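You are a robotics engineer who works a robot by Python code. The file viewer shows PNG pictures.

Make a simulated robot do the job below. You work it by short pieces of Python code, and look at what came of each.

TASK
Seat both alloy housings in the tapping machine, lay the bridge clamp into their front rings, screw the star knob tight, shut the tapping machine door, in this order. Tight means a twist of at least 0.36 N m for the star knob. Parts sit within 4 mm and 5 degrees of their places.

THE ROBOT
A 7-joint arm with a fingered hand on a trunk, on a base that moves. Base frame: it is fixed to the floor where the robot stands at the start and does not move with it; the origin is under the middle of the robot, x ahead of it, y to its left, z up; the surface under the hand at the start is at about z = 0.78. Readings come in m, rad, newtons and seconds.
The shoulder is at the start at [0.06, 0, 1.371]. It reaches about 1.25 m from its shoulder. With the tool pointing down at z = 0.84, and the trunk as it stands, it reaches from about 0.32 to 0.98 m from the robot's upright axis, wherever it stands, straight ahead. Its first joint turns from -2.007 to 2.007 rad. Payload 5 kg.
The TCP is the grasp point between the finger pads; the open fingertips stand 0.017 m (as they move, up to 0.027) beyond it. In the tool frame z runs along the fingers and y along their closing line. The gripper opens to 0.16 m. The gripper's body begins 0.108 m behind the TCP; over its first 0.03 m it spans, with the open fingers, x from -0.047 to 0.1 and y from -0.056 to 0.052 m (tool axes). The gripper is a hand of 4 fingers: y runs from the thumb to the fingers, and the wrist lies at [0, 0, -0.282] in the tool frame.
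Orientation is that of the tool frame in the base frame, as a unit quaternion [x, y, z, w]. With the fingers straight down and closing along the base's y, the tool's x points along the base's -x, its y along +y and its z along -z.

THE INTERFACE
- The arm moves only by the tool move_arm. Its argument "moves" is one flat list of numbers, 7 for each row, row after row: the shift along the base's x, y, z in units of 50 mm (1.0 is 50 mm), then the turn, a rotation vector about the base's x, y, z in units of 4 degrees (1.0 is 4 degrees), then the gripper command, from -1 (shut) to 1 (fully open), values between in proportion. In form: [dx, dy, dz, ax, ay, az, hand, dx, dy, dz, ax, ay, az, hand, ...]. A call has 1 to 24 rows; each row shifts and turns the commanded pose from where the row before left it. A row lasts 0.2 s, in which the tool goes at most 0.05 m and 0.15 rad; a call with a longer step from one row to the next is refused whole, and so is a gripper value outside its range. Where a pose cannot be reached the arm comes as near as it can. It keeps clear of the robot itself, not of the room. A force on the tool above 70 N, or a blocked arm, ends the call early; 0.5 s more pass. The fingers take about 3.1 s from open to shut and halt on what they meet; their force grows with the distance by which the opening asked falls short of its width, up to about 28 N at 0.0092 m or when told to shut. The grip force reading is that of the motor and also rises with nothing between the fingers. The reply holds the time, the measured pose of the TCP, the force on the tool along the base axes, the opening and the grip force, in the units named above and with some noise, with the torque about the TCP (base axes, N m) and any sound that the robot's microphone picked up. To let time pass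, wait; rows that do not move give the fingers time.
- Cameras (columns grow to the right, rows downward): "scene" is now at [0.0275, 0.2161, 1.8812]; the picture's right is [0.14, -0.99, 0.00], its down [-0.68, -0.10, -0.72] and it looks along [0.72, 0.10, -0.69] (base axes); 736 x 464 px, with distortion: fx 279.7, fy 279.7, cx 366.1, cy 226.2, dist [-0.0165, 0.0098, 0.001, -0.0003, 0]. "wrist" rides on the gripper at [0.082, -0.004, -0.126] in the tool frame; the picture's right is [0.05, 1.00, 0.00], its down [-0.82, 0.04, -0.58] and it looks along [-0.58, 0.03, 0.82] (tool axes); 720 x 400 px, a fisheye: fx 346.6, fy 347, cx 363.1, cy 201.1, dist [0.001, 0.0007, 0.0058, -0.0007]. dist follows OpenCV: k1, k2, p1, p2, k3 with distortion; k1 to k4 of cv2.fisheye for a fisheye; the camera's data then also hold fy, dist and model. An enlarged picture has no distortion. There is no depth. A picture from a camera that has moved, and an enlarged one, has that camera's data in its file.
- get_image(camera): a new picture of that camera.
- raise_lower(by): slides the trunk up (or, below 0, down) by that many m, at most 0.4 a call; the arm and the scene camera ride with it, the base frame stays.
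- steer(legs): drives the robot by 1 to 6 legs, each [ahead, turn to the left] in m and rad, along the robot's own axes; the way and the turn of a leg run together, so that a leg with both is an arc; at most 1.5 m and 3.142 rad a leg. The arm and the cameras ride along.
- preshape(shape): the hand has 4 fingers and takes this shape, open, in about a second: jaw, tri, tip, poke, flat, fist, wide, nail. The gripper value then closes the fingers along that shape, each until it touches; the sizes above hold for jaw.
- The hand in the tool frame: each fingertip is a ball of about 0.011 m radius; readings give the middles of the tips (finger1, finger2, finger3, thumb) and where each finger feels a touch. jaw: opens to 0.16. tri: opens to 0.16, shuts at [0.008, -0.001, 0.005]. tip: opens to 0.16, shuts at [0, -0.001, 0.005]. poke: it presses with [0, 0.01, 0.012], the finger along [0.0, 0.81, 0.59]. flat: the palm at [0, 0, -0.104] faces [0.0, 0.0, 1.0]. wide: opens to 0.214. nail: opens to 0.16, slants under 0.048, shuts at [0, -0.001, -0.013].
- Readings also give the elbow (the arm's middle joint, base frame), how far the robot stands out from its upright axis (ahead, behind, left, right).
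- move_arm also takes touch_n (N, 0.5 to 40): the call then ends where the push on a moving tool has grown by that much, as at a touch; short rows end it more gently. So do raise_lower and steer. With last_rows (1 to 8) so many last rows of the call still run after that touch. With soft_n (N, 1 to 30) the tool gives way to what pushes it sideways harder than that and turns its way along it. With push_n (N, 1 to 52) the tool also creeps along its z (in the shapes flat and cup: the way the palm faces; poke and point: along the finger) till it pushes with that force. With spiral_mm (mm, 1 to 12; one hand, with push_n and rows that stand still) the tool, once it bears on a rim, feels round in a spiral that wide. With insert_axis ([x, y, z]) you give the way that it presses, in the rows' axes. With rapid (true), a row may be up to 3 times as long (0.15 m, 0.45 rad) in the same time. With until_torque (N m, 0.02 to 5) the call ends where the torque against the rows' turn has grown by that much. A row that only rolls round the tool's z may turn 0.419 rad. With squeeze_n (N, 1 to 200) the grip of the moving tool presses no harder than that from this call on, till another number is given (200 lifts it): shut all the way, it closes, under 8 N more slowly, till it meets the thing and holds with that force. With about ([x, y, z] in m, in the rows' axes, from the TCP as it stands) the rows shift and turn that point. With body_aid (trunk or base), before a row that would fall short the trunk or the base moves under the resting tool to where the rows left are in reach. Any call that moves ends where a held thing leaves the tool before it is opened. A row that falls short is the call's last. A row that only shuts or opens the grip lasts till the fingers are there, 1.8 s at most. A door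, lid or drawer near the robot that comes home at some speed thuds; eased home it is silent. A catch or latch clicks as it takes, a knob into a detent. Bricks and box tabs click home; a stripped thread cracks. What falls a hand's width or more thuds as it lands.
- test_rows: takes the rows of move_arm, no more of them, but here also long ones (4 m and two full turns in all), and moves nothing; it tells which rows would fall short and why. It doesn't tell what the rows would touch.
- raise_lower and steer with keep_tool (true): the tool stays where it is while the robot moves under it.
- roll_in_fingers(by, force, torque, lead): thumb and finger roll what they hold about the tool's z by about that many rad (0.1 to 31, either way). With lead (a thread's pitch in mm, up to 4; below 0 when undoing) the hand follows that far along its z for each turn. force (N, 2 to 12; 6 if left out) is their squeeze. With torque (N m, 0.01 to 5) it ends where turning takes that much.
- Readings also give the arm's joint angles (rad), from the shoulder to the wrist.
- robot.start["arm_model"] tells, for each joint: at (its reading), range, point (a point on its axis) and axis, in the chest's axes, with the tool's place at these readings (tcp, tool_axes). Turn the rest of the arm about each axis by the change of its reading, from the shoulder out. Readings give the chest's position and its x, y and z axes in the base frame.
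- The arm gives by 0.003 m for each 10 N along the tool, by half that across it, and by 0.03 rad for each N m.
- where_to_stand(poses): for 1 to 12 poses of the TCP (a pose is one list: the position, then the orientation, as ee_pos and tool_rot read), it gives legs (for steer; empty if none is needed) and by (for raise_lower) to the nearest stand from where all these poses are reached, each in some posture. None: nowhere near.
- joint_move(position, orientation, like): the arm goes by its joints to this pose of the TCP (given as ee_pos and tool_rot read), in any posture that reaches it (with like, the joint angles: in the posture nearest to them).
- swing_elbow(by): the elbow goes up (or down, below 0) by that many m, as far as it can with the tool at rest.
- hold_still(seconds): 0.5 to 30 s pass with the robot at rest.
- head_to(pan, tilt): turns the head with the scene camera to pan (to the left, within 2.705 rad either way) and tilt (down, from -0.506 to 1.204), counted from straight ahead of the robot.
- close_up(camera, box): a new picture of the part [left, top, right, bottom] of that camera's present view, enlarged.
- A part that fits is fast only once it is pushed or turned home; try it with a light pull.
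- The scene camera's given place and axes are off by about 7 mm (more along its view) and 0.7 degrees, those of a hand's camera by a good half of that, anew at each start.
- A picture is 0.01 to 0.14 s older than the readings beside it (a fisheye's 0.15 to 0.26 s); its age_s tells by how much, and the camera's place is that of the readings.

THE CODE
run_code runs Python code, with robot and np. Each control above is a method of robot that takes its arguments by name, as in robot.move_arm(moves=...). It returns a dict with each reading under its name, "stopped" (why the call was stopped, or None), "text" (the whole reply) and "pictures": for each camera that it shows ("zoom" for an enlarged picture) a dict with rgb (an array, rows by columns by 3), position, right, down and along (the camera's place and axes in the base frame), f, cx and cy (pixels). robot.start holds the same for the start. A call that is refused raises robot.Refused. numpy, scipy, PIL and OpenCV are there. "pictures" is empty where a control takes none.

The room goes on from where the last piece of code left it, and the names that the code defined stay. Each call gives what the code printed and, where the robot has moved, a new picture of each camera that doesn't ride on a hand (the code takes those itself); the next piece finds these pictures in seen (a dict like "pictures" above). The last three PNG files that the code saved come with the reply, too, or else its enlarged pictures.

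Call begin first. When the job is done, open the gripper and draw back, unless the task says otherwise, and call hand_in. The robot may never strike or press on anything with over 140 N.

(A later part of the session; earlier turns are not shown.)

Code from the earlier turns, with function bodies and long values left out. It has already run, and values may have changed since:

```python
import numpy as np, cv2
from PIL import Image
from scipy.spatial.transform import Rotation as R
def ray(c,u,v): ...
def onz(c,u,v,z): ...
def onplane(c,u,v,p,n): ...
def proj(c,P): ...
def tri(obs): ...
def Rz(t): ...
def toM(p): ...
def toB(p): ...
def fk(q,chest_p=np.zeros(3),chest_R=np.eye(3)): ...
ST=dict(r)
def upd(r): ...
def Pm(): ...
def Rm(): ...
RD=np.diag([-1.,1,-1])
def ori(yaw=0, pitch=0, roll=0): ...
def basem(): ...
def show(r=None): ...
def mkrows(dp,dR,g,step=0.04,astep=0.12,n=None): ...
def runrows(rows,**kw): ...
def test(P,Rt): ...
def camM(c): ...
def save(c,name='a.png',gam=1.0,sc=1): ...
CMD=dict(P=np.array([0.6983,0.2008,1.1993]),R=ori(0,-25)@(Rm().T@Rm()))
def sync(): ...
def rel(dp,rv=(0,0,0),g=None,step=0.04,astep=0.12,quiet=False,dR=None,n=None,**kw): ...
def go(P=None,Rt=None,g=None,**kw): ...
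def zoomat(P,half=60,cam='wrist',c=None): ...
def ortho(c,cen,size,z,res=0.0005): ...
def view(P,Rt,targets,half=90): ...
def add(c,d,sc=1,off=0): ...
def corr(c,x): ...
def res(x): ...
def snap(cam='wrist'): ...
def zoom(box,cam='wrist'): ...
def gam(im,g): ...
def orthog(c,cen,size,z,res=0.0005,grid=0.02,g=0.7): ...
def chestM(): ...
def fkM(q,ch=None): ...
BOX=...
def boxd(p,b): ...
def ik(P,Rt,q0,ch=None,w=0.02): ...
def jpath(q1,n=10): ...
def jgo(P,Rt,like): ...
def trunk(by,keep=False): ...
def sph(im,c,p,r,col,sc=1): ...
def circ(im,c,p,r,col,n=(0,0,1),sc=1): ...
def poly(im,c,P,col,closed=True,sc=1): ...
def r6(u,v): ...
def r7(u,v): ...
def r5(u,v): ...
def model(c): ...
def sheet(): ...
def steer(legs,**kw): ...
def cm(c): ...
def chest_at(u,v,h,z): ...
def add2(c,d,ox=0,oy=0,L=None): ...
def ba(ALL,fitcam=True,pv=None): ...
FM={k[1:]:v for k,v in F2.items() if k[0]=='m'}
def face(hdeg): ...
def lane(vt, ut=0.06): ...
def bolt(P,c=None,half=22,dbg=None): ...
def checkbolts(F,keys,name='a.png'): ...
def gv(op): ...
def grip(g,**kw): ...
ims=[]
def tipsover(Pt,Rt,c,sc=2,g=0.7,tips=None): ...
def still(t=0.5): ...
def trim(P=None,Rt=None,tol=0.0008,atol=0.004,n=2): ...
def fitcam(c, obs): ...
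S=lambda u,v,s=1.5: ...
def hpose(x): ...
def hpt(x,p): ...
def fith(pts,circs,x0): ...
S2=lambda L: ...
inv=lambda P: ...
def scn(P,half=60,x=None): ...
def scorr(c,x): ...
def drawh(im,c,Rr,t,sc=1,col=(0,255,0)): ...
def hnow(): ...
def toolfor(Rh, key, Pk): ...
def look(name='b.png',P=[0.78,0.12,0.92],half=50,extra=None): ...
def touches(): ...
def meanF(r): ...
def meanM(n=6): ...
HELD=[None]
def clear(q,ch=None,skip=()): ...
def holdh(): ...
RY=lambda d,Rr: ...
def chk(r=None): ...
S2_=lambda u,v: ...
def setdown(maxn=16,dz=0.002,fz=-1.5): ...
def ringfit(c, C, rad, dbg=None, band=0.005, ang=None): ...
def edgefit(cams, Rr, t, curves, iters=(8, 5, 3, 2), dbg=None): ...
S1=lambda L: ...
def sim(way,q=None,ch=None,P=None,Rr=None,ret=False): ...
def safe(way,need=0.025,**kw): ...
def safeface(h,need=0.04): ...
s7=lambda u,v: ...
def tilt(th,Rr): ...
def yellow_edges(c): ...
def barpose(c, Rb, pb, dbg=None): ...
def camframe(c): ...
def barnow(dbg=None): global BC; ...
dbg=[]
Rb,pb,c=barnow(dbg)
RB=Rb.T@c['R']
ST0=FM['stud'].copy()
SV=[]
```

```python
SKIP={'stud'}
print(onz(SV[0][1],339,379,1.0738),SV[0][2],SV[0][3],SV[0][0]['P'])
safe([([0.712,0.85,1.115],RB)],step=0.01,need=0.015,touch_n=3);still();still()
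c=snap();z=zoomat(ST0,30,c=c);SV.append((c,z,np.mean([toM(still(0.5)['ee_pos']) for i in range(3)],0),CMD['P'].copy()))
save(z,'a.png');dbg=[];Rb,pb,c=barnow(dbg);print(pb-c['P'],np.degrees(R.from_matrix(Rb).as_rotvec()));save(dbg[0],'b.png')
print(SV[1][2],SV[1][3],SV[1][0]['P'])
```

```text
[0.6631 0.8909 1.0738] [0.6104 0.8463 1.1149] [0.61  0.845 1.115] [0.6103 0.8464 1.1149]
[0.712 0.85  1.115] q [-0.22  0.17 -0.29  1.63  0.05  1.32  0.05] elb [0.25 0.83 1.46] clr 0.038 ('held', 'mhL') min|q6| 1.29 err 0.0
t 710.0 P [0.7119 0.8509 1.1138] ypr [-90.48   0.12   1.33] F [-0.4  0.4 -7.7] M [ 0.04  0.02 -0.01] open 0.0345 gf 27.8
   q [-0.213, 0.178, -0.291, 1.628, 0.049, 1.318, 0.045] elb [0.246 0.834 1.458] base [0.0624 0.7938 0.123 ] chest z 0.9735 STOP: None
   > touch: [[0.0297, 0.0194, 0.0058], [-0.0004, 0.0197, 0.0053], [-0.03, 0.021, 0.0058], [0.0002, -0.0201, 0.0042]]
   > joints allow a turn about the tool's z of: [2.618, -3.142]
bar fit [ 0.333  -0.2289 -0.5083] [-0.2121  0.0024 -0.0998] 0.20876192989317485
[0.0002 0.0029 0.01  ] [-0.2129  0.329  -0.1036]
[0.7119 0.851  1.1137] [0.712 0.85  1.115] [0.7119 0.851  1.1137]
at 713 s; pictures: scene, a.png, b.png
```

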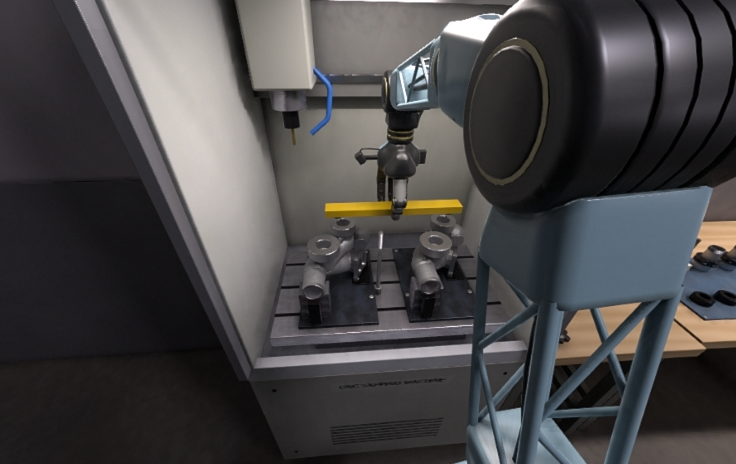

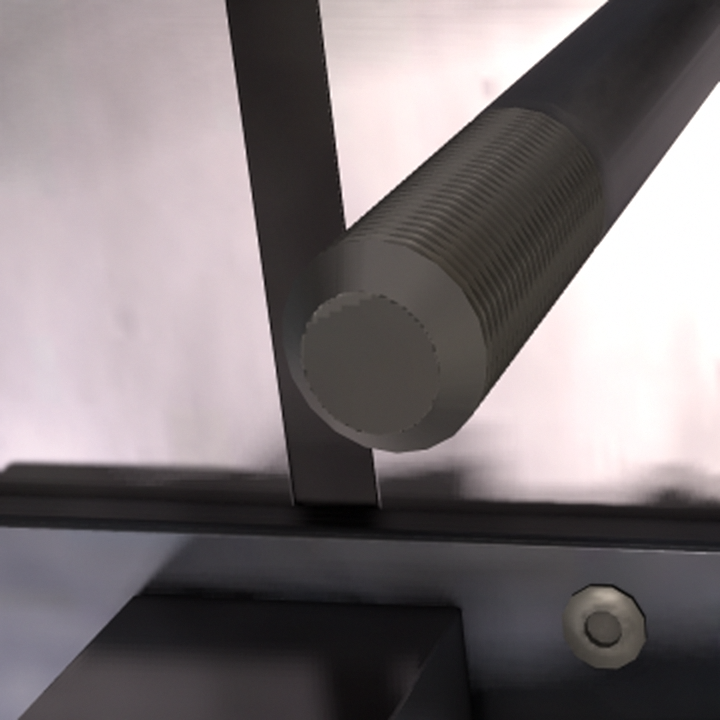

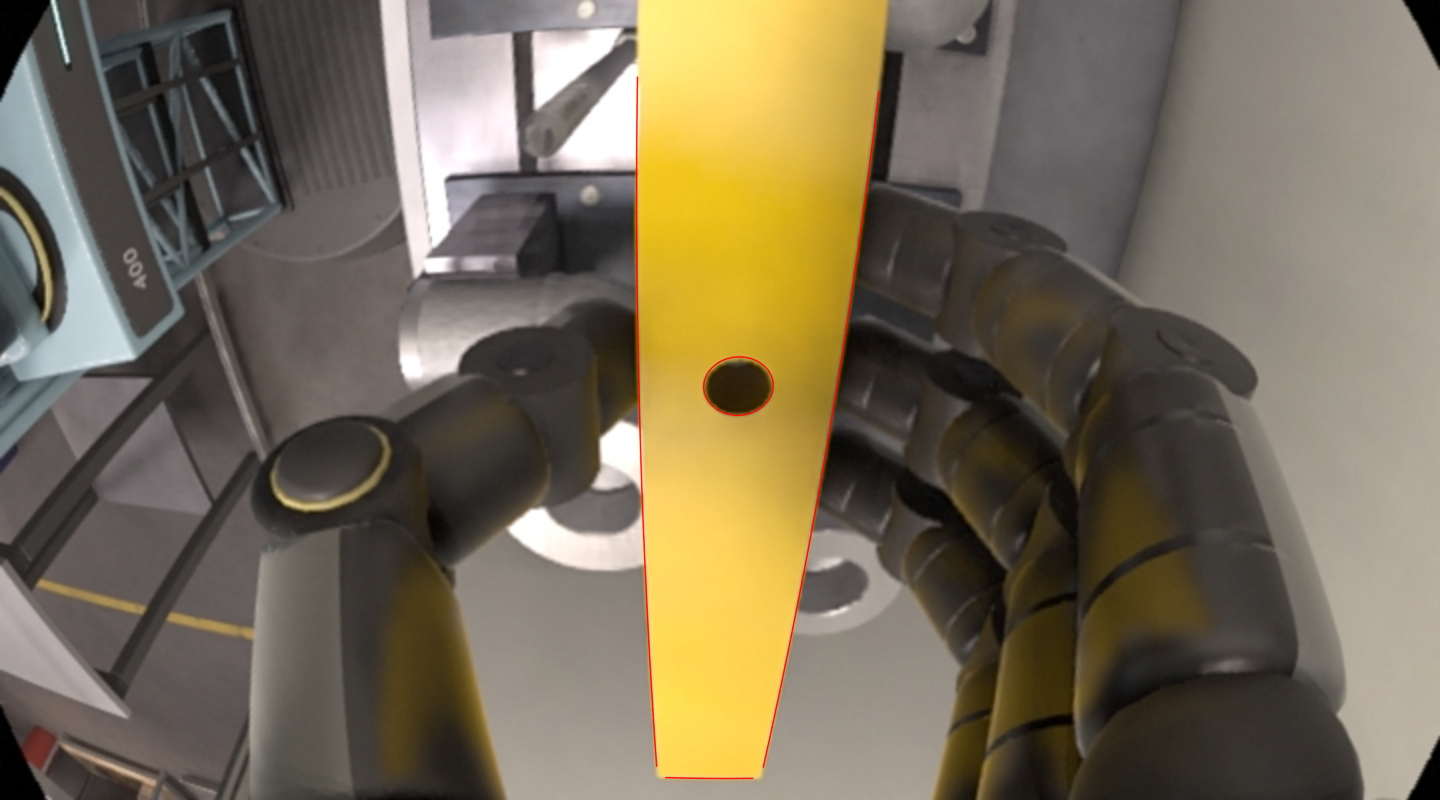

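```python
sp,e=tri([(SV[0][1],339,379),(SV[1][1],371,363)]);print(sp,e,onz(SV[1][1],371,363,1.0738))
STUD=np.array([sp[0],sp[1],1.074])
d=STUD-pb;print(d)
r=rel([d[0],d[1],0],step=0.01,quiet=True,touch_n=3);still()
Rb,pb,c=barnow();print(pb,np.degrees(R.from_matrix(Rb).as_rotvec()),Pm())
rel([0,0,1.074+0.02+0.006-pb[2]],step=0.004,quiet=True,touch_n=3);still()
Rb,pb,c=barnow();print(pb,np.degrees(R.from_matrix(Rb).as_rotvec()),Pm())
z=zoomat(pb,30);save(z,'a.png',0.6)
zz=scn([0.66,0.89,1.05],90);save(zz,'b.png',0.7,2)
```

```text
[0.6632 0.8911 1.0735] [0.0003 0.0003] [0.6632 0.8915 1.0738]
[-0.0489  0.0372 -0.0497]
bar fit [ 0.0725 -0.0189 -0.1391] [-0.046   0.0061  0.0096] 0.20769947186845997
[0.6626 0.8895 1.1236] [-0.3263  0.324  -0.0691] [0.6635 0.887  1.1141]
bar fit [ 0.0188 -0.0983 -0.1849] [-0.0406  0.0041 -0.01  ] 0.21367381611866965
[0.6636 0.8885 1.0994] [-0.4021  0.2419 -0.0683] [0.6647 0.8875 1.0891]
at 718 s; pictures: scene, a.png, b.png
```

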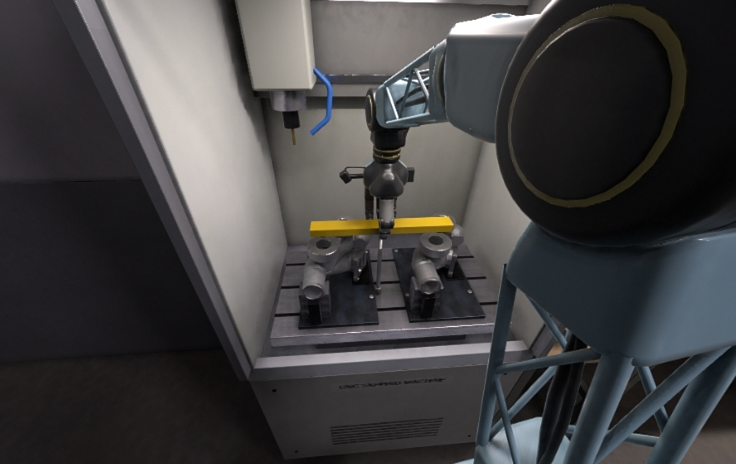

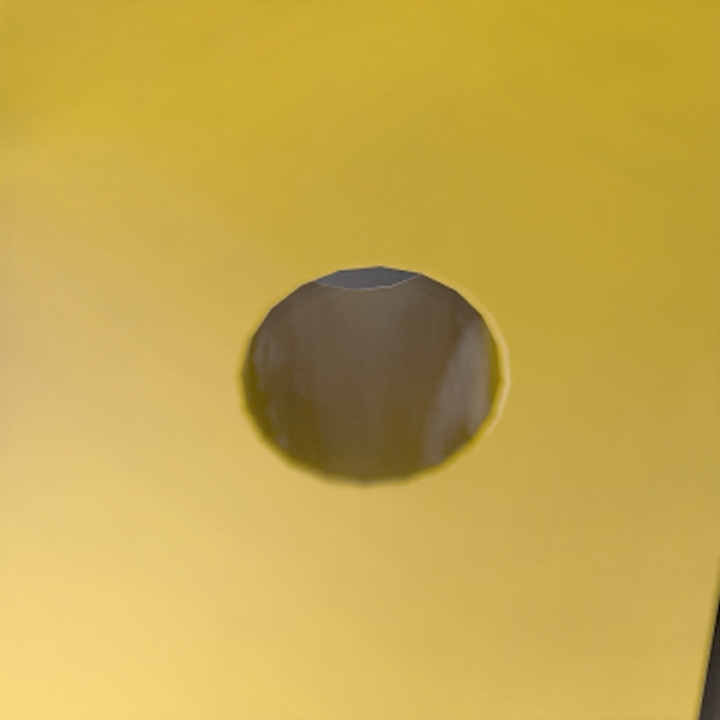

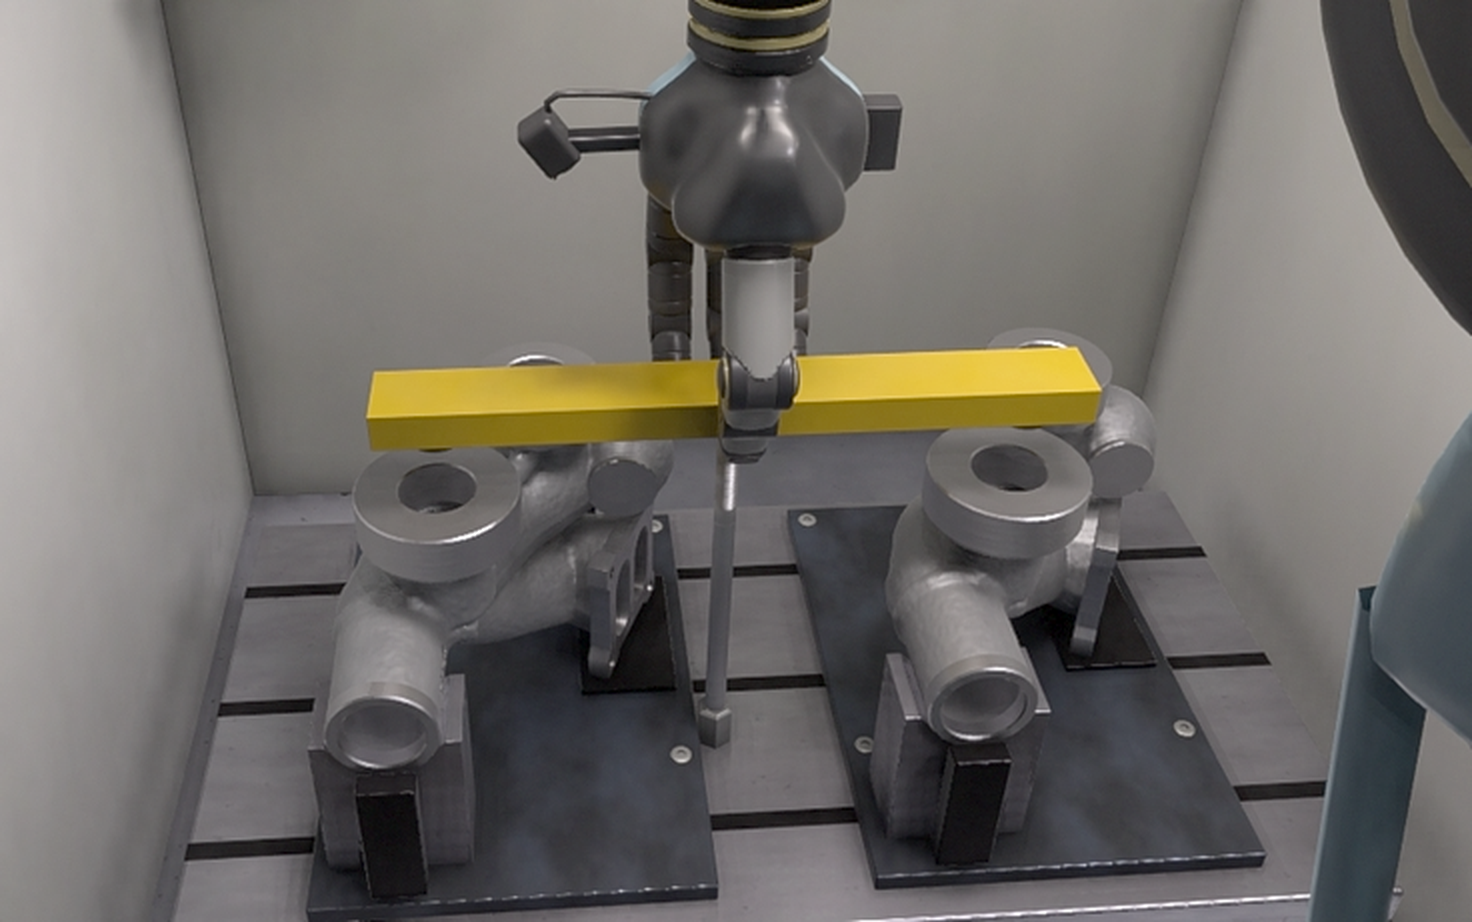

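```python
r=still(0.5)
print(Pm(), ST['opening'] if 'opening' in ST else None)
print(ST.keys())
import inspect
c=snap('wrist'); save(c,'w.png')
```

```text
[0.6647 0.8875 1.0892] 0.0346
dict_keys(['stopped', 'text', 'clock', 'ee_pos', 'tool_rot', 'ft_force', 'moment', 'opening', 'gripper_force', 'shape', 'fingertips', 'joint angles', 'elbow', 'trunk travel left (down, up)', 'robot x, y, heading', 'stands out', 'chest position', 'chest axes', 'head pan, tilt', 'pictures', "joints allow a turn about the tool's z of", 'mean force', 'touch', 'stopped in row 11', 'out of reach, approached as far as the arm can', 'stopped in row 8', 'stopped in row 12', 'stopped in row 3'])
at 719 s; pictures: scene, w.png
```

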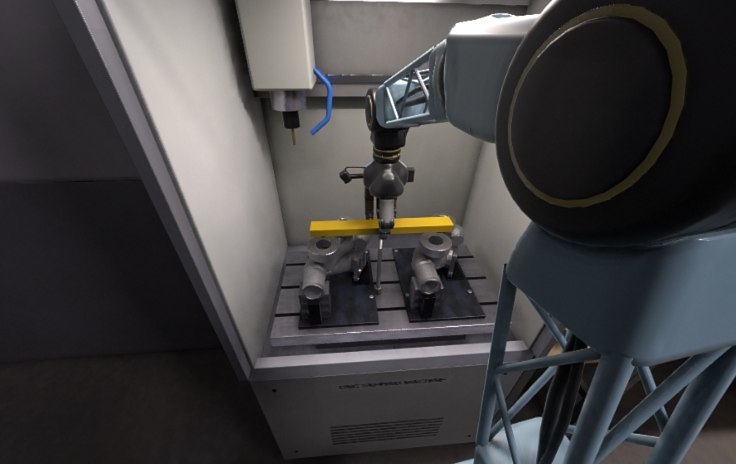

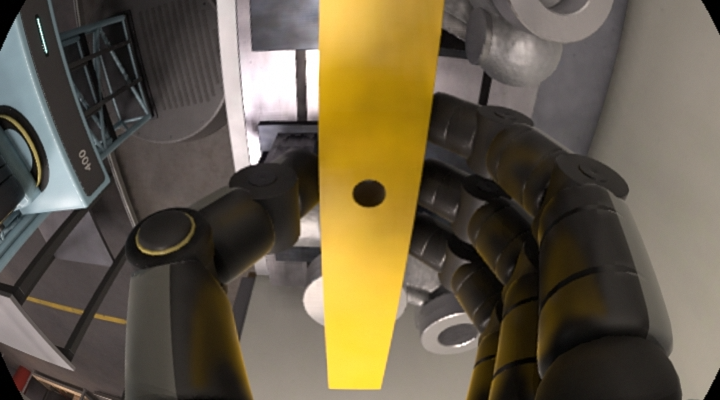

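```python
rel([0,0.002,0],quiet=True); r=still(0.6); print(Pm(),meanF(r))
Rb,pb,c=barnow(); print(pb, Rb.round(3))
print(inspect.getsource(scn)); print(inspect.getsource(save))
z=scn(np.array([0.663,0.891,1.07]),0.06); save(z,'s.png')
```

```text
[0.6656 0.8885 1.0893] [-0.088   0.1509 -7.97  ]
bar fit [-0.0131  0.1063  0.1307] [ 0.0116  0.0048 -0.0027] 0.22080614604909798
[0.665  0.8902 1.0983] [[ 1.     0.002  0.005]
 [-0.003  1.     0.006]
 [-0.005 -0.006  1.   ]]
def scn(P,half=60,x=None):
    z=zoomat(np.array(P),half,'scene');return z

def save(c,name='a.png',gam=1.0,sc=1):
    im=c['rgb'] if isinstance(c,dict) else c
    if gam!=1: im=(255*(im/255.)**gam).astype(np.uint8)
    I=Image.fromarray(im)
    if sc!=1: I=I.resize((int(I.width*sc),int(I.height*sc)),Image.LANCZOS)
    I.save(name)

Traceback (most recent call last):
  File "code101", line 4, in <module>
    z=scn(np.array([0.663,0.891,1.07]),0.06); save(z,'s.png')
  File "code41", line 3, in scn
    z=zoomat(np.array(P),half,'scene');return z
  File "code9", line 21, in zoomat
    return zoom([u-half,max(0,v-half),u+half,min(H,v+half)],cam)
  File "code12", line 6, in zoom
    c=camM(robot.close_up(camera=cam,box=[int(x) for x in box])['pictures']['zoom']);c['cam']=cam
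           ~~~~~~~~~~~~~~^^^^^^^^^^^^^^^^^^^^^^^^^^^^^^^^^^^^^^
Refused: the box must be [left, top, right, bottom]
at 720 s; pictures: scene
```

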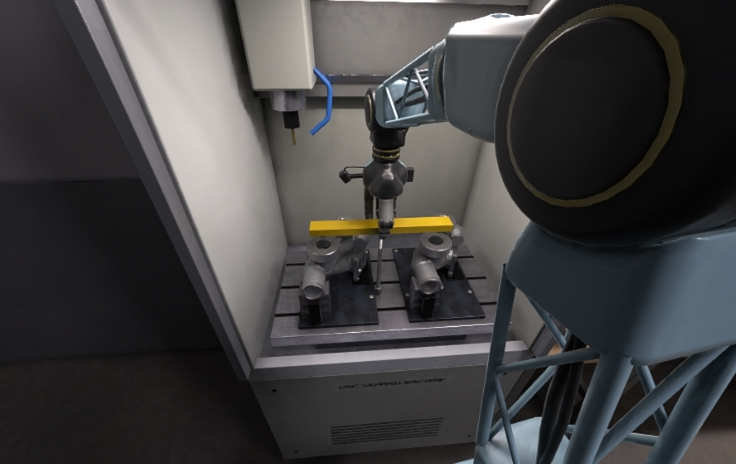

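```python
rel([-0.0013,0.0008,0],quiet=True); r=still(0.6); print(Pm(),meanF(r))
for i in range(5):
    r=rel([0,0,-0.002],quiet=True); r=still(0.6); F=meanF(r); print(Pm(),F.round(1),toM(ST['moment']).round(2),ST['opening'])
    if F[2]>-6.5 or np.hypot(F[0],F[1])>2: break
Rb,pb,c=barnow(); print(pb, Rb.round(3))
save(zoomat(pb,50,'wrist'),'w.png')
z=scn(np.array([0.663,0.891,1.07]),85); save(z,'s.png')
```

```text
[0.6624 0.8907 1.0886] [ 0.0345 -0.0103 -7.91  ]
[0.6635 0.8899 1.088 ] [-0.2 -0.3 -7.9] [ 0.01 -0.02 -0.02] 0.0346
[0.6627 0.8904 1.0869] [-0.2 -0.1 -7.8] [0.   0.02 0.01] 0.0346
[0.6621 0.8894 1.0835] [ 0.4  0.1 -7.9] [-0.07  0.02 -0.02] 0.0346
[0.6629 0.8892 1.0828] [ 0.1 -0.2 -8. ] [-0.03 -0.02  0.  ] 0.0346
[0.6628 0.8897 1.0788] [-0.4 -0.7 -7.7] [-0.05  0.02  0.  ] 0.0346
bar fit [0.0118 0.127  0.2131] [-0.0952 -0.0133  0.0066] 0.22678225096705312
[0.663  0.8916 1.0894] [[ 1.     0.002  0.005]
 [-0.002  1.     0.008]
 [-0.005 -0.008  1.   ]]
at 726 s; pictures: scene, w.png, s.png
```

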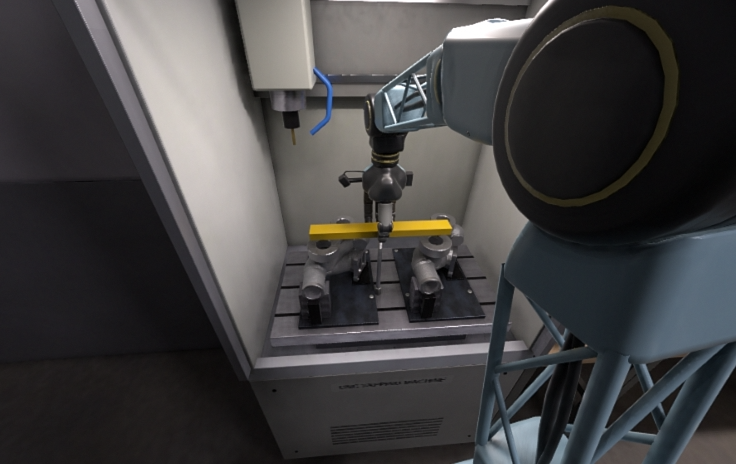

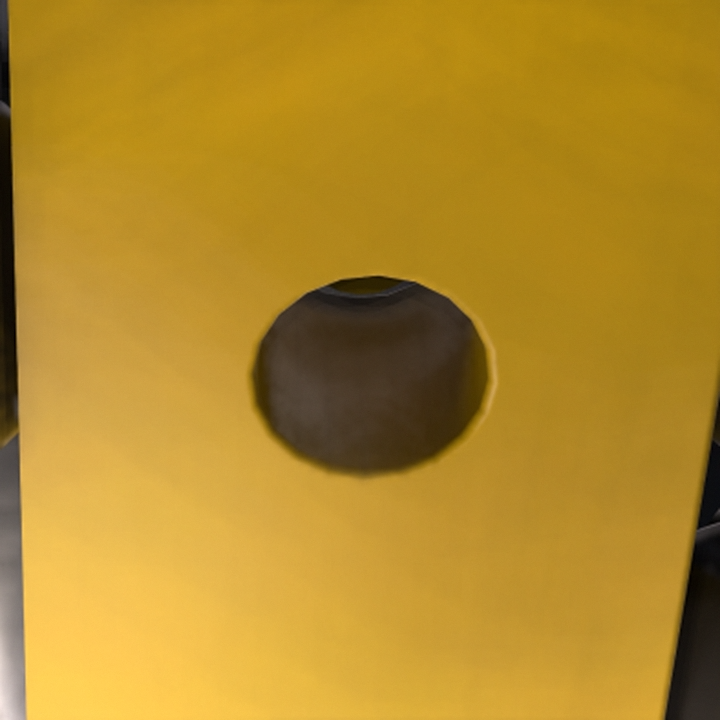

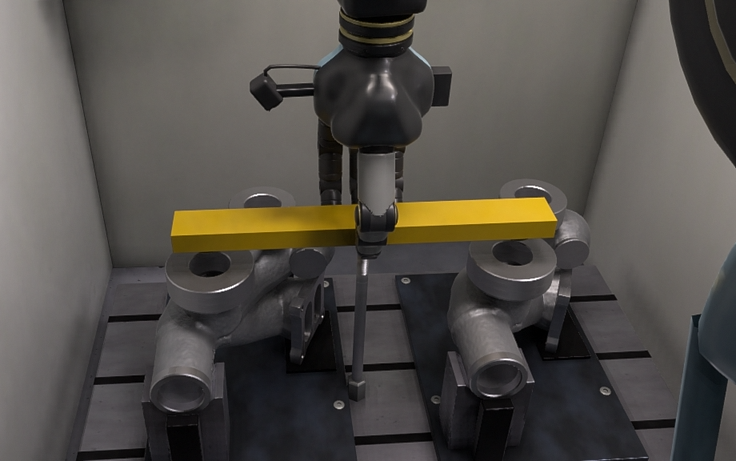

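```python
for i in range(6):
    r=rel([0,0,-0.003],quiet=True); r=still(0.6); F=meanF(r); print(Pm(),F.round(1),toM(ST['moment']).round(2),ST['opening'])
    if F[2]>-6.0 or np.hypot(F[0],F[1])>3: break
Rb,pb,c=barnow(); print(pb, Rb.round(3))
save(c,'w.png')
z=scn(np.array([0.663,0.891,1.05]),85); save(z,'s.png')
```

```text
[0.6632 0.8893 1.0772] [ 0.1 -1.  -7.9] [-0.06  0.01  0.  ] 0.0346
[0.6622 0.8912 1.073 ] [ 1.6 -0.9 -7.8] [-0.02 -0.02  0.03] 0.0347
[0.6623 0.889  1.071 ] [ 2.4 -0.9 -7.9] [-0.   -0.05  0.02] 0.0347
[0.6623 0.8891 1.0662] [-0.1 -1.1 -7.7] [-0.03  0.06  0.02] 0.0351
[0.6622 0.8898 1.0644] [ 0.4 -2.6 -7.3] [-0.02  0.02  0.  ] 0.0351
[0.6637 0.8897 1.0625] [ 0.2 -1.3 -8.6] [0.02 0.01 0.  ] 0.0349
bar fit [ 0.2923 -0.818  -0.3568] [0.1591 0.003  0.0075] 0.20880142554286743
[0.6639 0.8913 1.07  ] [[ 1.     0.002  0.003]
 [-0.002  1.     0.003]
 [-0.003 -0.003  1.   ]]
at 733 s; pictures: scene, w.png, s.png
```

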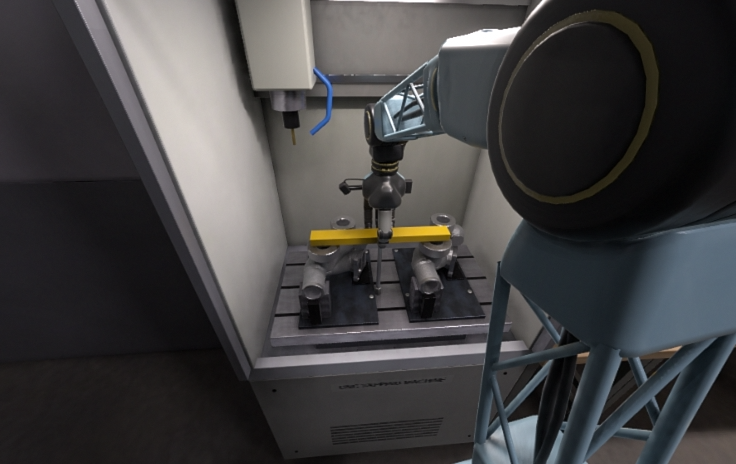

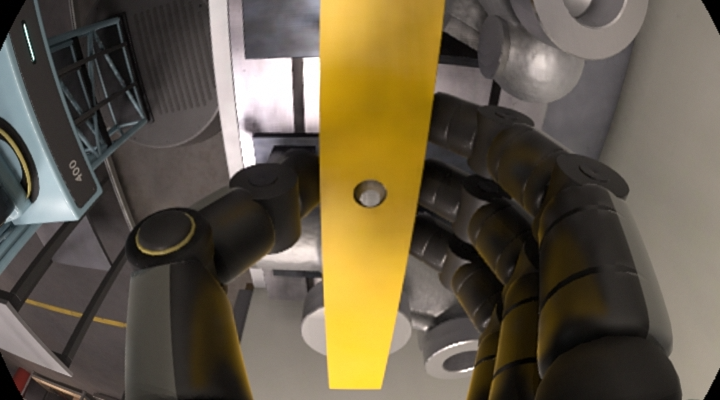

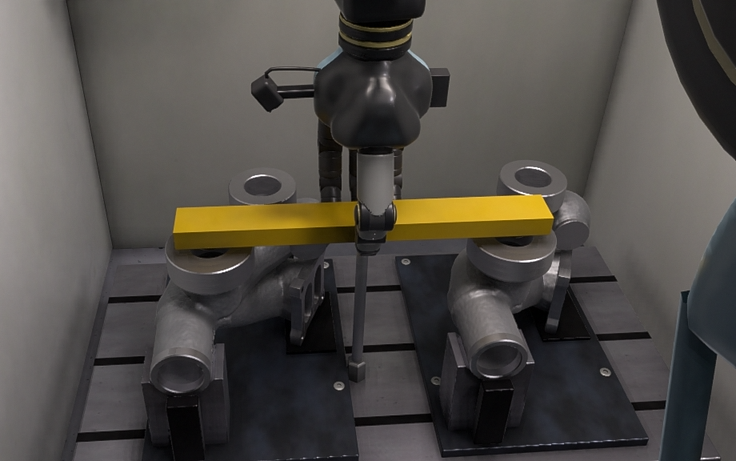

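```python
setdown(10,0.002,-1.5)
Rb,pb,c=barnow(); print(pb, Rb.round(3))
save(c,'w.png')
z=scn(np.array([0.663,0.891,1.05]),85); save(z,'s.png')
```

```text
[0.6625 0.8902 1.0599] [ 0.5 -1.  -7.6] [-0.   -0.02  0.02] 0.0354
[0.6621 0.8895 1.058 ] [ 0.3 -2.9 -7.2] [ 0.04 -0.01  0.02] 0.0354
[0.6634 0.8895 1.0557] [ 0.7 -0.1 -7.8] [-0.04 -0.01 -0.01] 0.0354
[0.6638 0.8897 1.0537] [ 0.2 -0.1 -7.7] [ 0.    0.   -0.01] 0.0354
[0.6629 0.8892 1.0518] [ 0.2 -0.3 -7.8] [ 0.02  0.01 -0.01] 0.0354
[0.6625 0.8892 1.049 ] [ 0.   0.  -7.4] [0.04 0.   0.01] 0.0349
[0.6628 0.8893 1.0484] [-0.1 -0.2 -4.7] [ 0.05 -0.06  0.04] 0.0351
[0.6631 0.8894 1.049 ] [ 1.8 -0.6  1.8] [ 0.   -0.15  0.  ] 0.0353
bar fit [0.2504 0.0097 0.6519] [0.5026 0.0083 0.0908] 0.2069466876355368
[0.6627 0.8898 1.0593] [[ 1.    -0.     0.002]
 [ 0.     1.    -0.007]
 [-0.002  0.006  1.   ]]
at 742 s; pictures: scene, w.png, s.png
```

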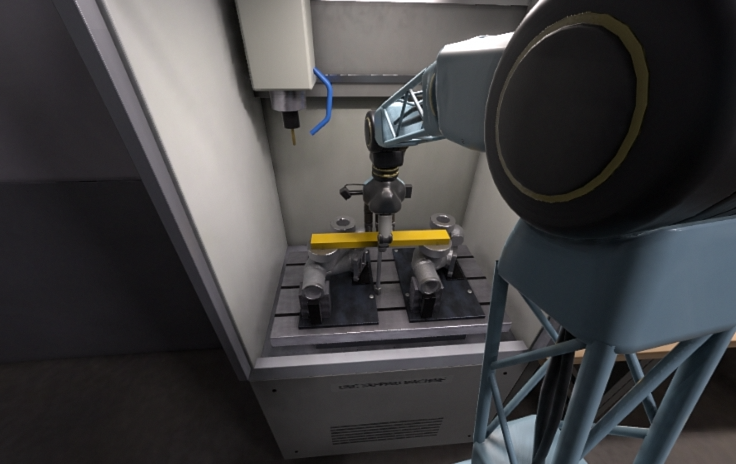

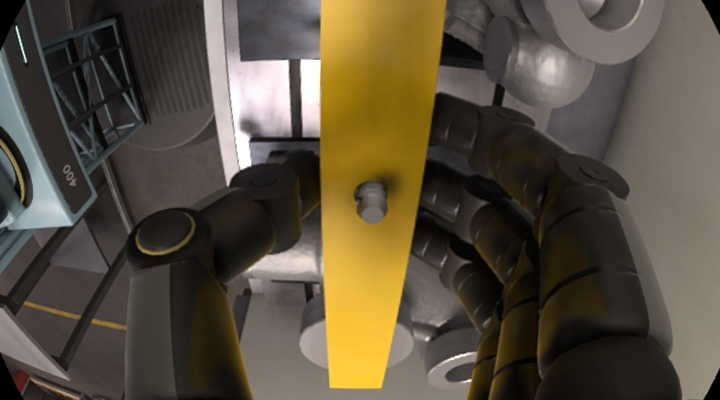

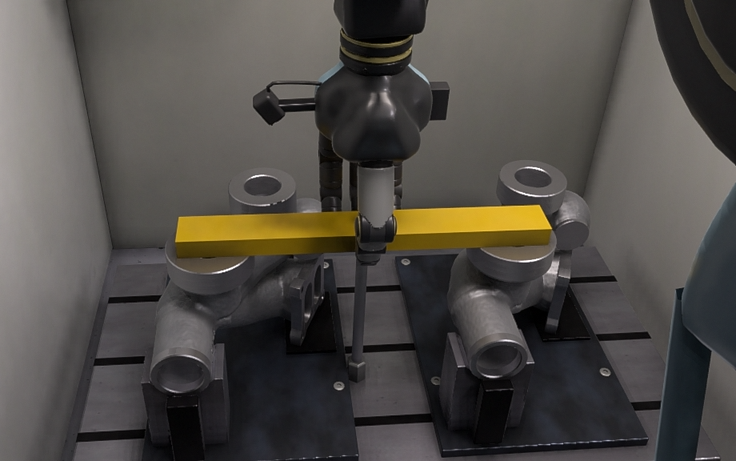

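```python
r=grip(gv(0.058)); r=still(0.8); print(Pm(),meanF(r),ST['opening'],ST.get('touch'))
sync()
r=rel([0,0,0.03],step=0.01,quiet=True); print(Pm(),meanF(still(0.5)))
r=rel([0,0,0.05],step=0.02,quiet=True); print(Pm(),meanF(still(0.5)))
HELD[0]=None
c=snap(); Rb,pb=barpose(c,Rb,pb,None); print(pb,Rb.round(3))
save(c,'w.png')
z=scn(np.array([0.663,0.891,1.05]),85); save(z,'s.png')
print(BOX, SKIP)
```

```text
[0.6634 0.8895 1.0492] [ 0.0704 -0.0935 -0.19  ] 0.0579 [[0.0301, 0.0211, 0.0058], [0.0003, 0.0217, 0.0061], [-0.0297, 0.0205, 0.0058], [0.0008, -0.019, 0.0043]]
[0.6626 0.8898 1.0767] [ 0.2966 -0.2857  0.06  ]
[0.6621 0.8884 1.1269] [-0.0792  0.1222  0.29  ]
bar fit [ 0.1021  0.3442 -1.4191] [-0.2057 -0.002   0.0428] 0.21494345017108704
[0.6628 0.8901 1.0579] [[ 1.    -0.001  0.002]
 [ 0.001  1.    -0.003]
 [-0.002  0.003  1.   ]]
{'wallR': ([0.46, 0.46, 0], [1.1, 0.492, 2.6]), 'wallL': ([0.46, 1.228, 0], [1.1, 1.3, 2.6]), 'door': ([0.465, 0.47, 1.57], [0.53, 1.3, 2.6]), 'handle': ([0.4, 0.755, 1.595], [0.5, 0.965, 1.63]), 'mbase': ([0.47, 0.47, 0], [1.1, 1.3, 0.8]), 'bench': ([0.45, -3, 0], [1.07, 0.47, 0.785]), 'back': ([1.055, -3, 0], [1.3, 0.47, 3]), 'fence': ([-0.5, -0.6, 0], [-0.37, 1.3, 2.5]), 'top': ([0.5, 0.47, 1.6], [1.1, 1.3, 2.1]), 'spindle': ([0.81, 1.05, 1.33], [1.0, 1.2, 1.7]), 'tap': ([0.85, 1.01, 1.235], [0.94, 1.15, 1.4]), 'mback': ([1.02, 0.47, 0], [1.1, 1.3, 2]), 'stud': ([0.65, 0.888, 0.8], [0.672, 0.91, 1.085]), 'vR': ([0.55, 0.73, 0.8], [0.62, 0.81, 0.992]), 'vL': ([0.55, 1.03, 0.8], [0.62, 1.11, 0.992]), 'taps': ([0.68, -0.3, 0.78], [0.82, -0.05, 0.93]), 'rail': ([0.94, 0.47, 1.34], [1.1, 1.3, 1.7]), 'table': ([0.52, 0.52, 0.8], [0.87, 1.2, 0.856]), 'mhR': ([0.615, 0.6, 0.8], [0.85, 0.81, 1.042]), 'mhL': ([0.615, 0.9, 0.8], [0.85, 1.11,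 1.042]), 'bvR': ([0.635, 0.125, 0.78], [0.705, 0.205, 0.89]), 'bvL': ([0.635, 0.355, 0.78], [0.705, 0.435, 0.89]), 'brR': ([0.895, 0.045, 0.78], [0.945, 0.115, 0.875]), 'brL': ([0.895, 0.275, 0.78], [0.945, 0.345, 0.875])} {'stud'}
at 749 s; pictures: scene, w.png, s.png
```

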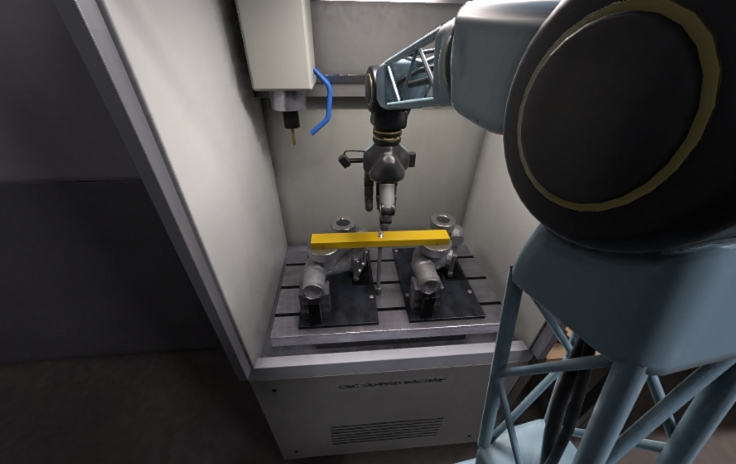

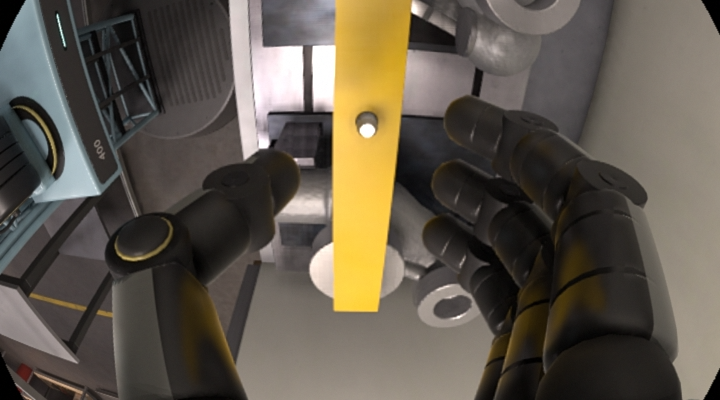

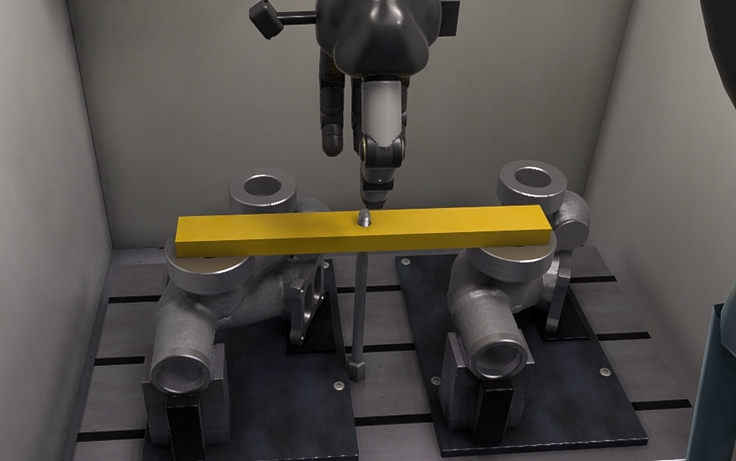

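```python
a=scn(np.array([0.663,0.741,1.04]),30); b=scn(np.array([0.663,1.041,1.04]),30)
def side(cs,name,h=450,gm=0.8):
    ims=[Image.fromarray((255*(c['rgb']/255.)**gm).astype(np.uint8)) for c in cs]
    ims=[i.resize((int(i.width*h/i.height),h),Image.LANCZOS) for i in ims]
    W=Image.new('RGB',(sum(i.width for i in ims),h));x=0
    for i in ims: W.paste(i,(x,0));x+=i.width
    W.save(name)
side([b,a],'ends.png')
z=zoomat(np.array([0.663,0.891,1.065]),35,'wrist'); save(z,'stud.png')
```

```text
at 749 s; pictures: ends.png, stud.png
```

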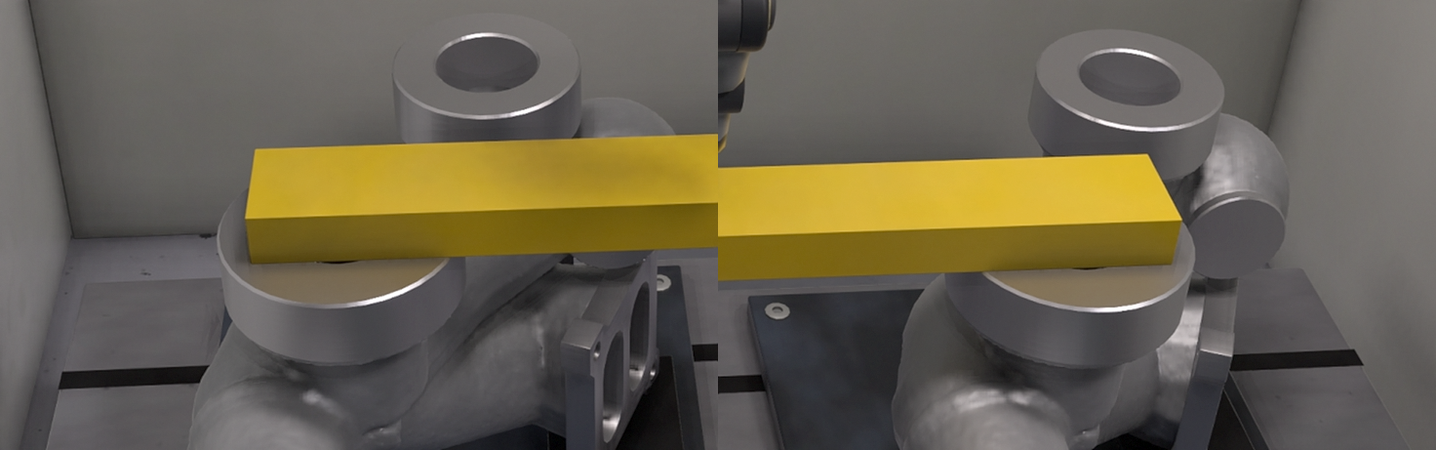

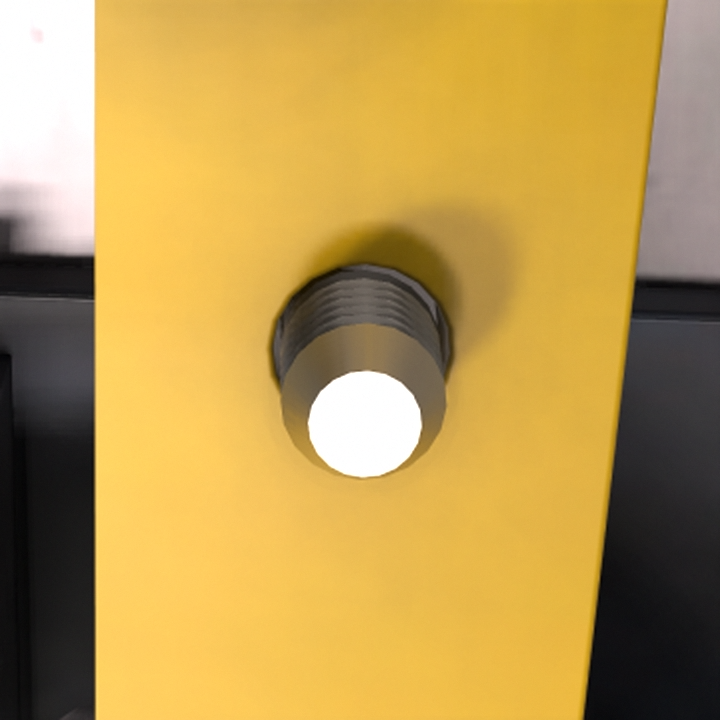

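```python
a=scn(np.array([0.663,0.891,1.066]),14); save(a,'stud.png',0.8)
SKIP=set()
BOX['stud']=([0.655,0.883,0.8],[0.671,0.899,1.076]); BOX['clamp']=([0.643,0.71,1.04],[0.683,1.07,1.061])
print(basem(), ST['chest position'], ST['joint angles'], ST['trunk travel left (down, up)'])
sim([([0.58,0.875,1.13],ori(-60)),([0.50,0.86,1.08],ori(-20)),([0.465,0.853,1.03],ori(7))])
```

```text
[0.0624 0.7938 0.123 ] [0.2917, 0.7421, 0.9735] [-0.264, 0.084, -0.241, 1.712, 0.017, 1.328, 0.148] [-0.329, 0.661]
[0.58  0.875 1.13 ] q [-0.29 -0.08 -0.23  1.87 -0.02  1.34 -0.35] elb [0.13 0.79 1.47] clr 0.064 ('fore', 'door') min|q6| 1.33 err 0.0
[0.5  0.86 1.08] q [-0.36 -0.23 -0.27  2.12 -0.07  1.24 -0.99] elb [0.06 0.76 1.47] clr 0.086 ('fore', 'door') min|q6| 1.24 err 0.0
[0.465 0.853 1.03 ] q [-0.44 -0.28 -0.34  2.27 -0.1   1.14 -1.41] elb [0.04 0.74 1.46] clr 0.113 ('hand', 'vR') min|q6| 1.14 err 0.0
at 749 s; pictures: stud.png
```

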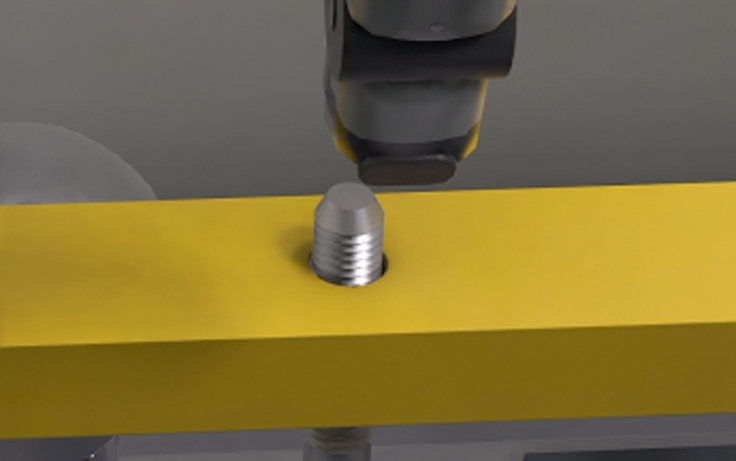

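```python
print([ (j['range']) for j in robot.start['arm_model']['joints']] if 'joints' in robot.start['arm_model'] else robot.start['arm_model'])
safe([([0.58,0.875,1.13],ori(-90)),([0.50,0.86,1.10],ori(-60)),([0.48,0.845,1.03],ori(7))])
print(basem())
```

```text
{'at': [-0.14608, 0.27803, 0.14626, 0.87144, -0.04381, 1.99456, -1.30219], 'range': [[-1.95477, 1.95477], [-0.31416, 2.70526], [-2.56563, 2.56563], [0.03491, 2.56563], [-2.86234, 2.86234], [-2.00713, 2.00713], [-3.00197, 3.00197]], 'point': [[0.0599, -0.0002, -0.0999], [0.0599, -0.0002, 0.0001], [0.1006, 0.0058, 0.1441], [0.2352, 0.0319, 0.4684], [0.3482, 0.061, 0.5684], [0.6235, 0.1368, 0.6972], [0.6235, 0.1369, 0.6272]], 'axis': [[0.0001, 0.0001, -1.0], [-0.1455, 0.9894, 0.0001], [0.2715, 0.0398, 0.9616], [-0.2826, 0.9584, 0.0401], [0.8788, 0.2419, 0.4113], [-0.2655, 0.9641, 0.0002], [0.0, 0.0002, -1.0]], 'slides': [False, False, False, False, False, False, False], 'tcp': [0.6236, 0.1369, 0.4155], 'tool_axes': [[-1.0, 0.0, 0.0], [0.0, 1.0, 0.0002], [0.0, 0.0002, -1.0]]}
[0.58  0.875 1.13 ] q [-0.28 -0.08 -0.22  1.87 -0.02  1.34  0.18] elb [0.13 0.79 1.47] clr 0.065 ('fore', 'door') min|q6| 1.33 err 0.0
[0.5  0.86 1.1 ] q [-0.34 -0.24 -0.25  2.08 -0.06  1.29 -0.29] elb [0.06 0.76 1.47] clr 0.086 ('fore', 'door') min|q6| 1.29 err 0.0
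[0.48  0.845 1.03 ] q [-0.52 -0.26 -0.43  2.25 -0.12  1.14 -1.42] elb [0.06 0.73 1.47] clr 0.104 ('hand', 'vR') min|q6| 1.14 err 0.0
t 752.2 P [0.502  0.8593 1.0883] ypr [-51.63  -0.03  -0.57] F [-0.4 -0.3 -0.1] M [0.01 0.01 0.03] open 0.0581 gf 0.1
   q [-0.461, -0.232, -0.358, 2.098, -0.089, 1.272, -0.408] elb [0.064 0.749 1.469] base [0.0624 0.7938 0.123 ] chest z 0.973 STOP: None
   > out of reach, approached as far as the arm can: row 2 (row 2: the arm would meet the robot's body; short by 0.004 m and 0.052 rad)
   > joints allow a turn about the tool's z of: [0.0, 0.0]
[0.0624 0.7938 0.123 ]
at 752 s; pictures: scene
```

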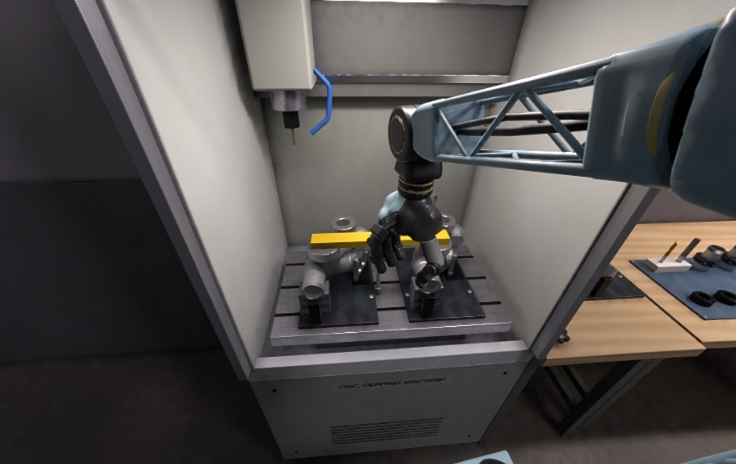

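```python
sync()
b=basem()
ch=chest_at(b[0],b[1],b[2],1.05)
sim([(Pm(),Rm()),([0.49,0.855,1.05],ori(7)),([0.47,0.85,1.04],ori(7))],ch=ch)
```

```text
[0.502  0.8593 1.0883] q [-0.46 -0.18 -0.38  2.23 -0.08  1.09 -0.42] elb [0.09 0.76 1.55] clr 0.092 ('fore', 'handle') min|q6| 1.09 err 0.0
[0.49  0.855 1.05 ] q [-0.59 -0.18 -0.51  2.31 -0.11  0.99 -1.42] elb [0.09 0.75 1.55] clr 0.096 ('fore', 'handle') min|q6| 0.99 err 0.0
[0.47 0.85 1.04] q [-0.58 -0.22 -0.5   2.37 -0.13  0.97 -1.4 ] elb [0.08 0.74 1.55] clr 0.118 ('hand', 'vR') min|q6| 0.97 err 0.0
at 752 s; pictures: none, as the robot has not moved
```

```python
trunk(0.08,keep=True)
safe([([0.49,0.855,1.06],ori(7))])
```

```text
t 754.0 P [0.5024 0.8591 1.0881] ypr [-51.79  -0.02  -0.57] F [ 0.   0.  -0.4] M [0.03 0.02 0.  ] open 0.0581 gf 0.2
   q [-0.461, -0.175, -0.384, 2.232, -0.079, 1.08, -0.426] elb [0.091 0.763 1.551] base [0.0624 0.7938 0.123 ] chest z 1.0541 STOP: None
[0.49  0.855 1.06 ] q [-0.6  -0.19 -0.51  2.3  -0.11  1.01 -1.42] elb [0.09 0.75 1.55] clr 0.093 ('fore', 'handle') min|q6| 1.01 err 0.0
t 756.2 P [0.49   0.8528 1.0609] ypr [ 6.92 -0.    0.  ] F [-1.4  0.4 -0.1] M [0.01 0.02 0.02] open 0.0581 gf 0.1
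   q [-0.442, -0.18, -0.38, 2.302, -0.077, 1.009, -1.463] elb [0.089 0.762 1.551] base [0.0624 0.7938 0.123 ] chest z 1.0541 STOP: None
   > joints allow a turn about the tool's z of: [4.538, -0.175]
at 756 s; pictures: scene
```

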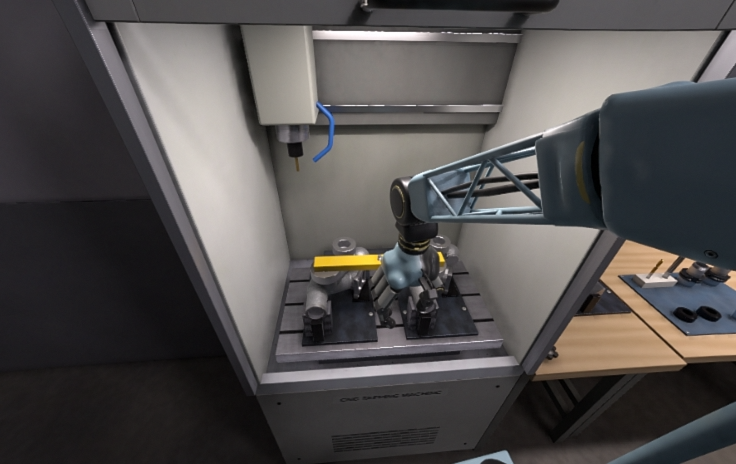

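```python
r=safeface(90); print(basem())
r=lane(0.12); print(basem())
r=safeface(15); print(basem()); sync(); print(Pm())
upd(robot.head_to(pan=0.0,tilt=0.9));
```

```text
(0.087, 'wrist', 'wallL')
t 760.2 P [0.0628 1.2277 1.0606] ypr [89.04 -0.07 -0.09] F [ 0.2 -0.8 -0.8] M [0.02 0.04 0.01] open 0.0581 gf 0.1
   q [-0.442, -0.18, -0.38, 2.302, -0.079, 1.009, -1.461] elb [0.097 0.816 1.554] base [0.0621 0.796  1.557 ] chest z 1.0541 STOP: None
[0.0621 0.796  1.557 ]
t 762.9 P [0.0541 0.7773 1.0608] ypr [89.2  -0.07 -0.09] F [0.7 0.1 0.3] M [-0.02 -0.01  0.01] open 0.0581 gf 0.0
   q [-0.442, -0.18, -0.38, 2.302, -0.079, 1.007, -1.461] elb [0.089 0.366 1.554] base [0.0564 0.3469 1.556 ] chest z 1.054 STOP: None
t 763.6 P [0.0403 0.777  1.061 ] ypr [91.08 -0.    0.  ] F [-0.7 -0.6  0.2] M [0.   0.02 0.05] open 0.0581 gf 0.1
   q [-0.442, -0.18, -0.38, 2.302, -0.079, 1.009, -1.461] elb [0.087 0.365 1.553] base [0.0525 0.3402 1.59  ] chest z 1.0535 STOP: None
t 765.5 P [0.0457 0.5472 1.0598] ypr [90.92 -0.    0.  ] F [ 0.8 -0.5  0.1] M [ 0.05  0.01 -0.02] open 0.0581 gf 0.0
   q [-0.442, -0.18, -0.38, 2.302, -0.079, 1.007, -1.461] elb [0.094 0.138 1.551] base [0.0568 0.113  1.589 ] chest z 1.053 STOP: None
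[0.0568 0.113  1.589 ]
(0.03, 'wrist', 'wallR')
Traceback (most recent call last):
  File "code111", line 3, in <module>
    r=safeface(15); print(basem()); sync(); print(Pm())
  File "code83", line 22, in safeface
    if cl[0]<need: raise RuntimeError('turn clearance')
                   ^^^^^^^^^^^^^^^^^^^^^^^^^^^^^^^^^^^^
RuntimeError: turn clearance
at 766 s; pictures: scene
```

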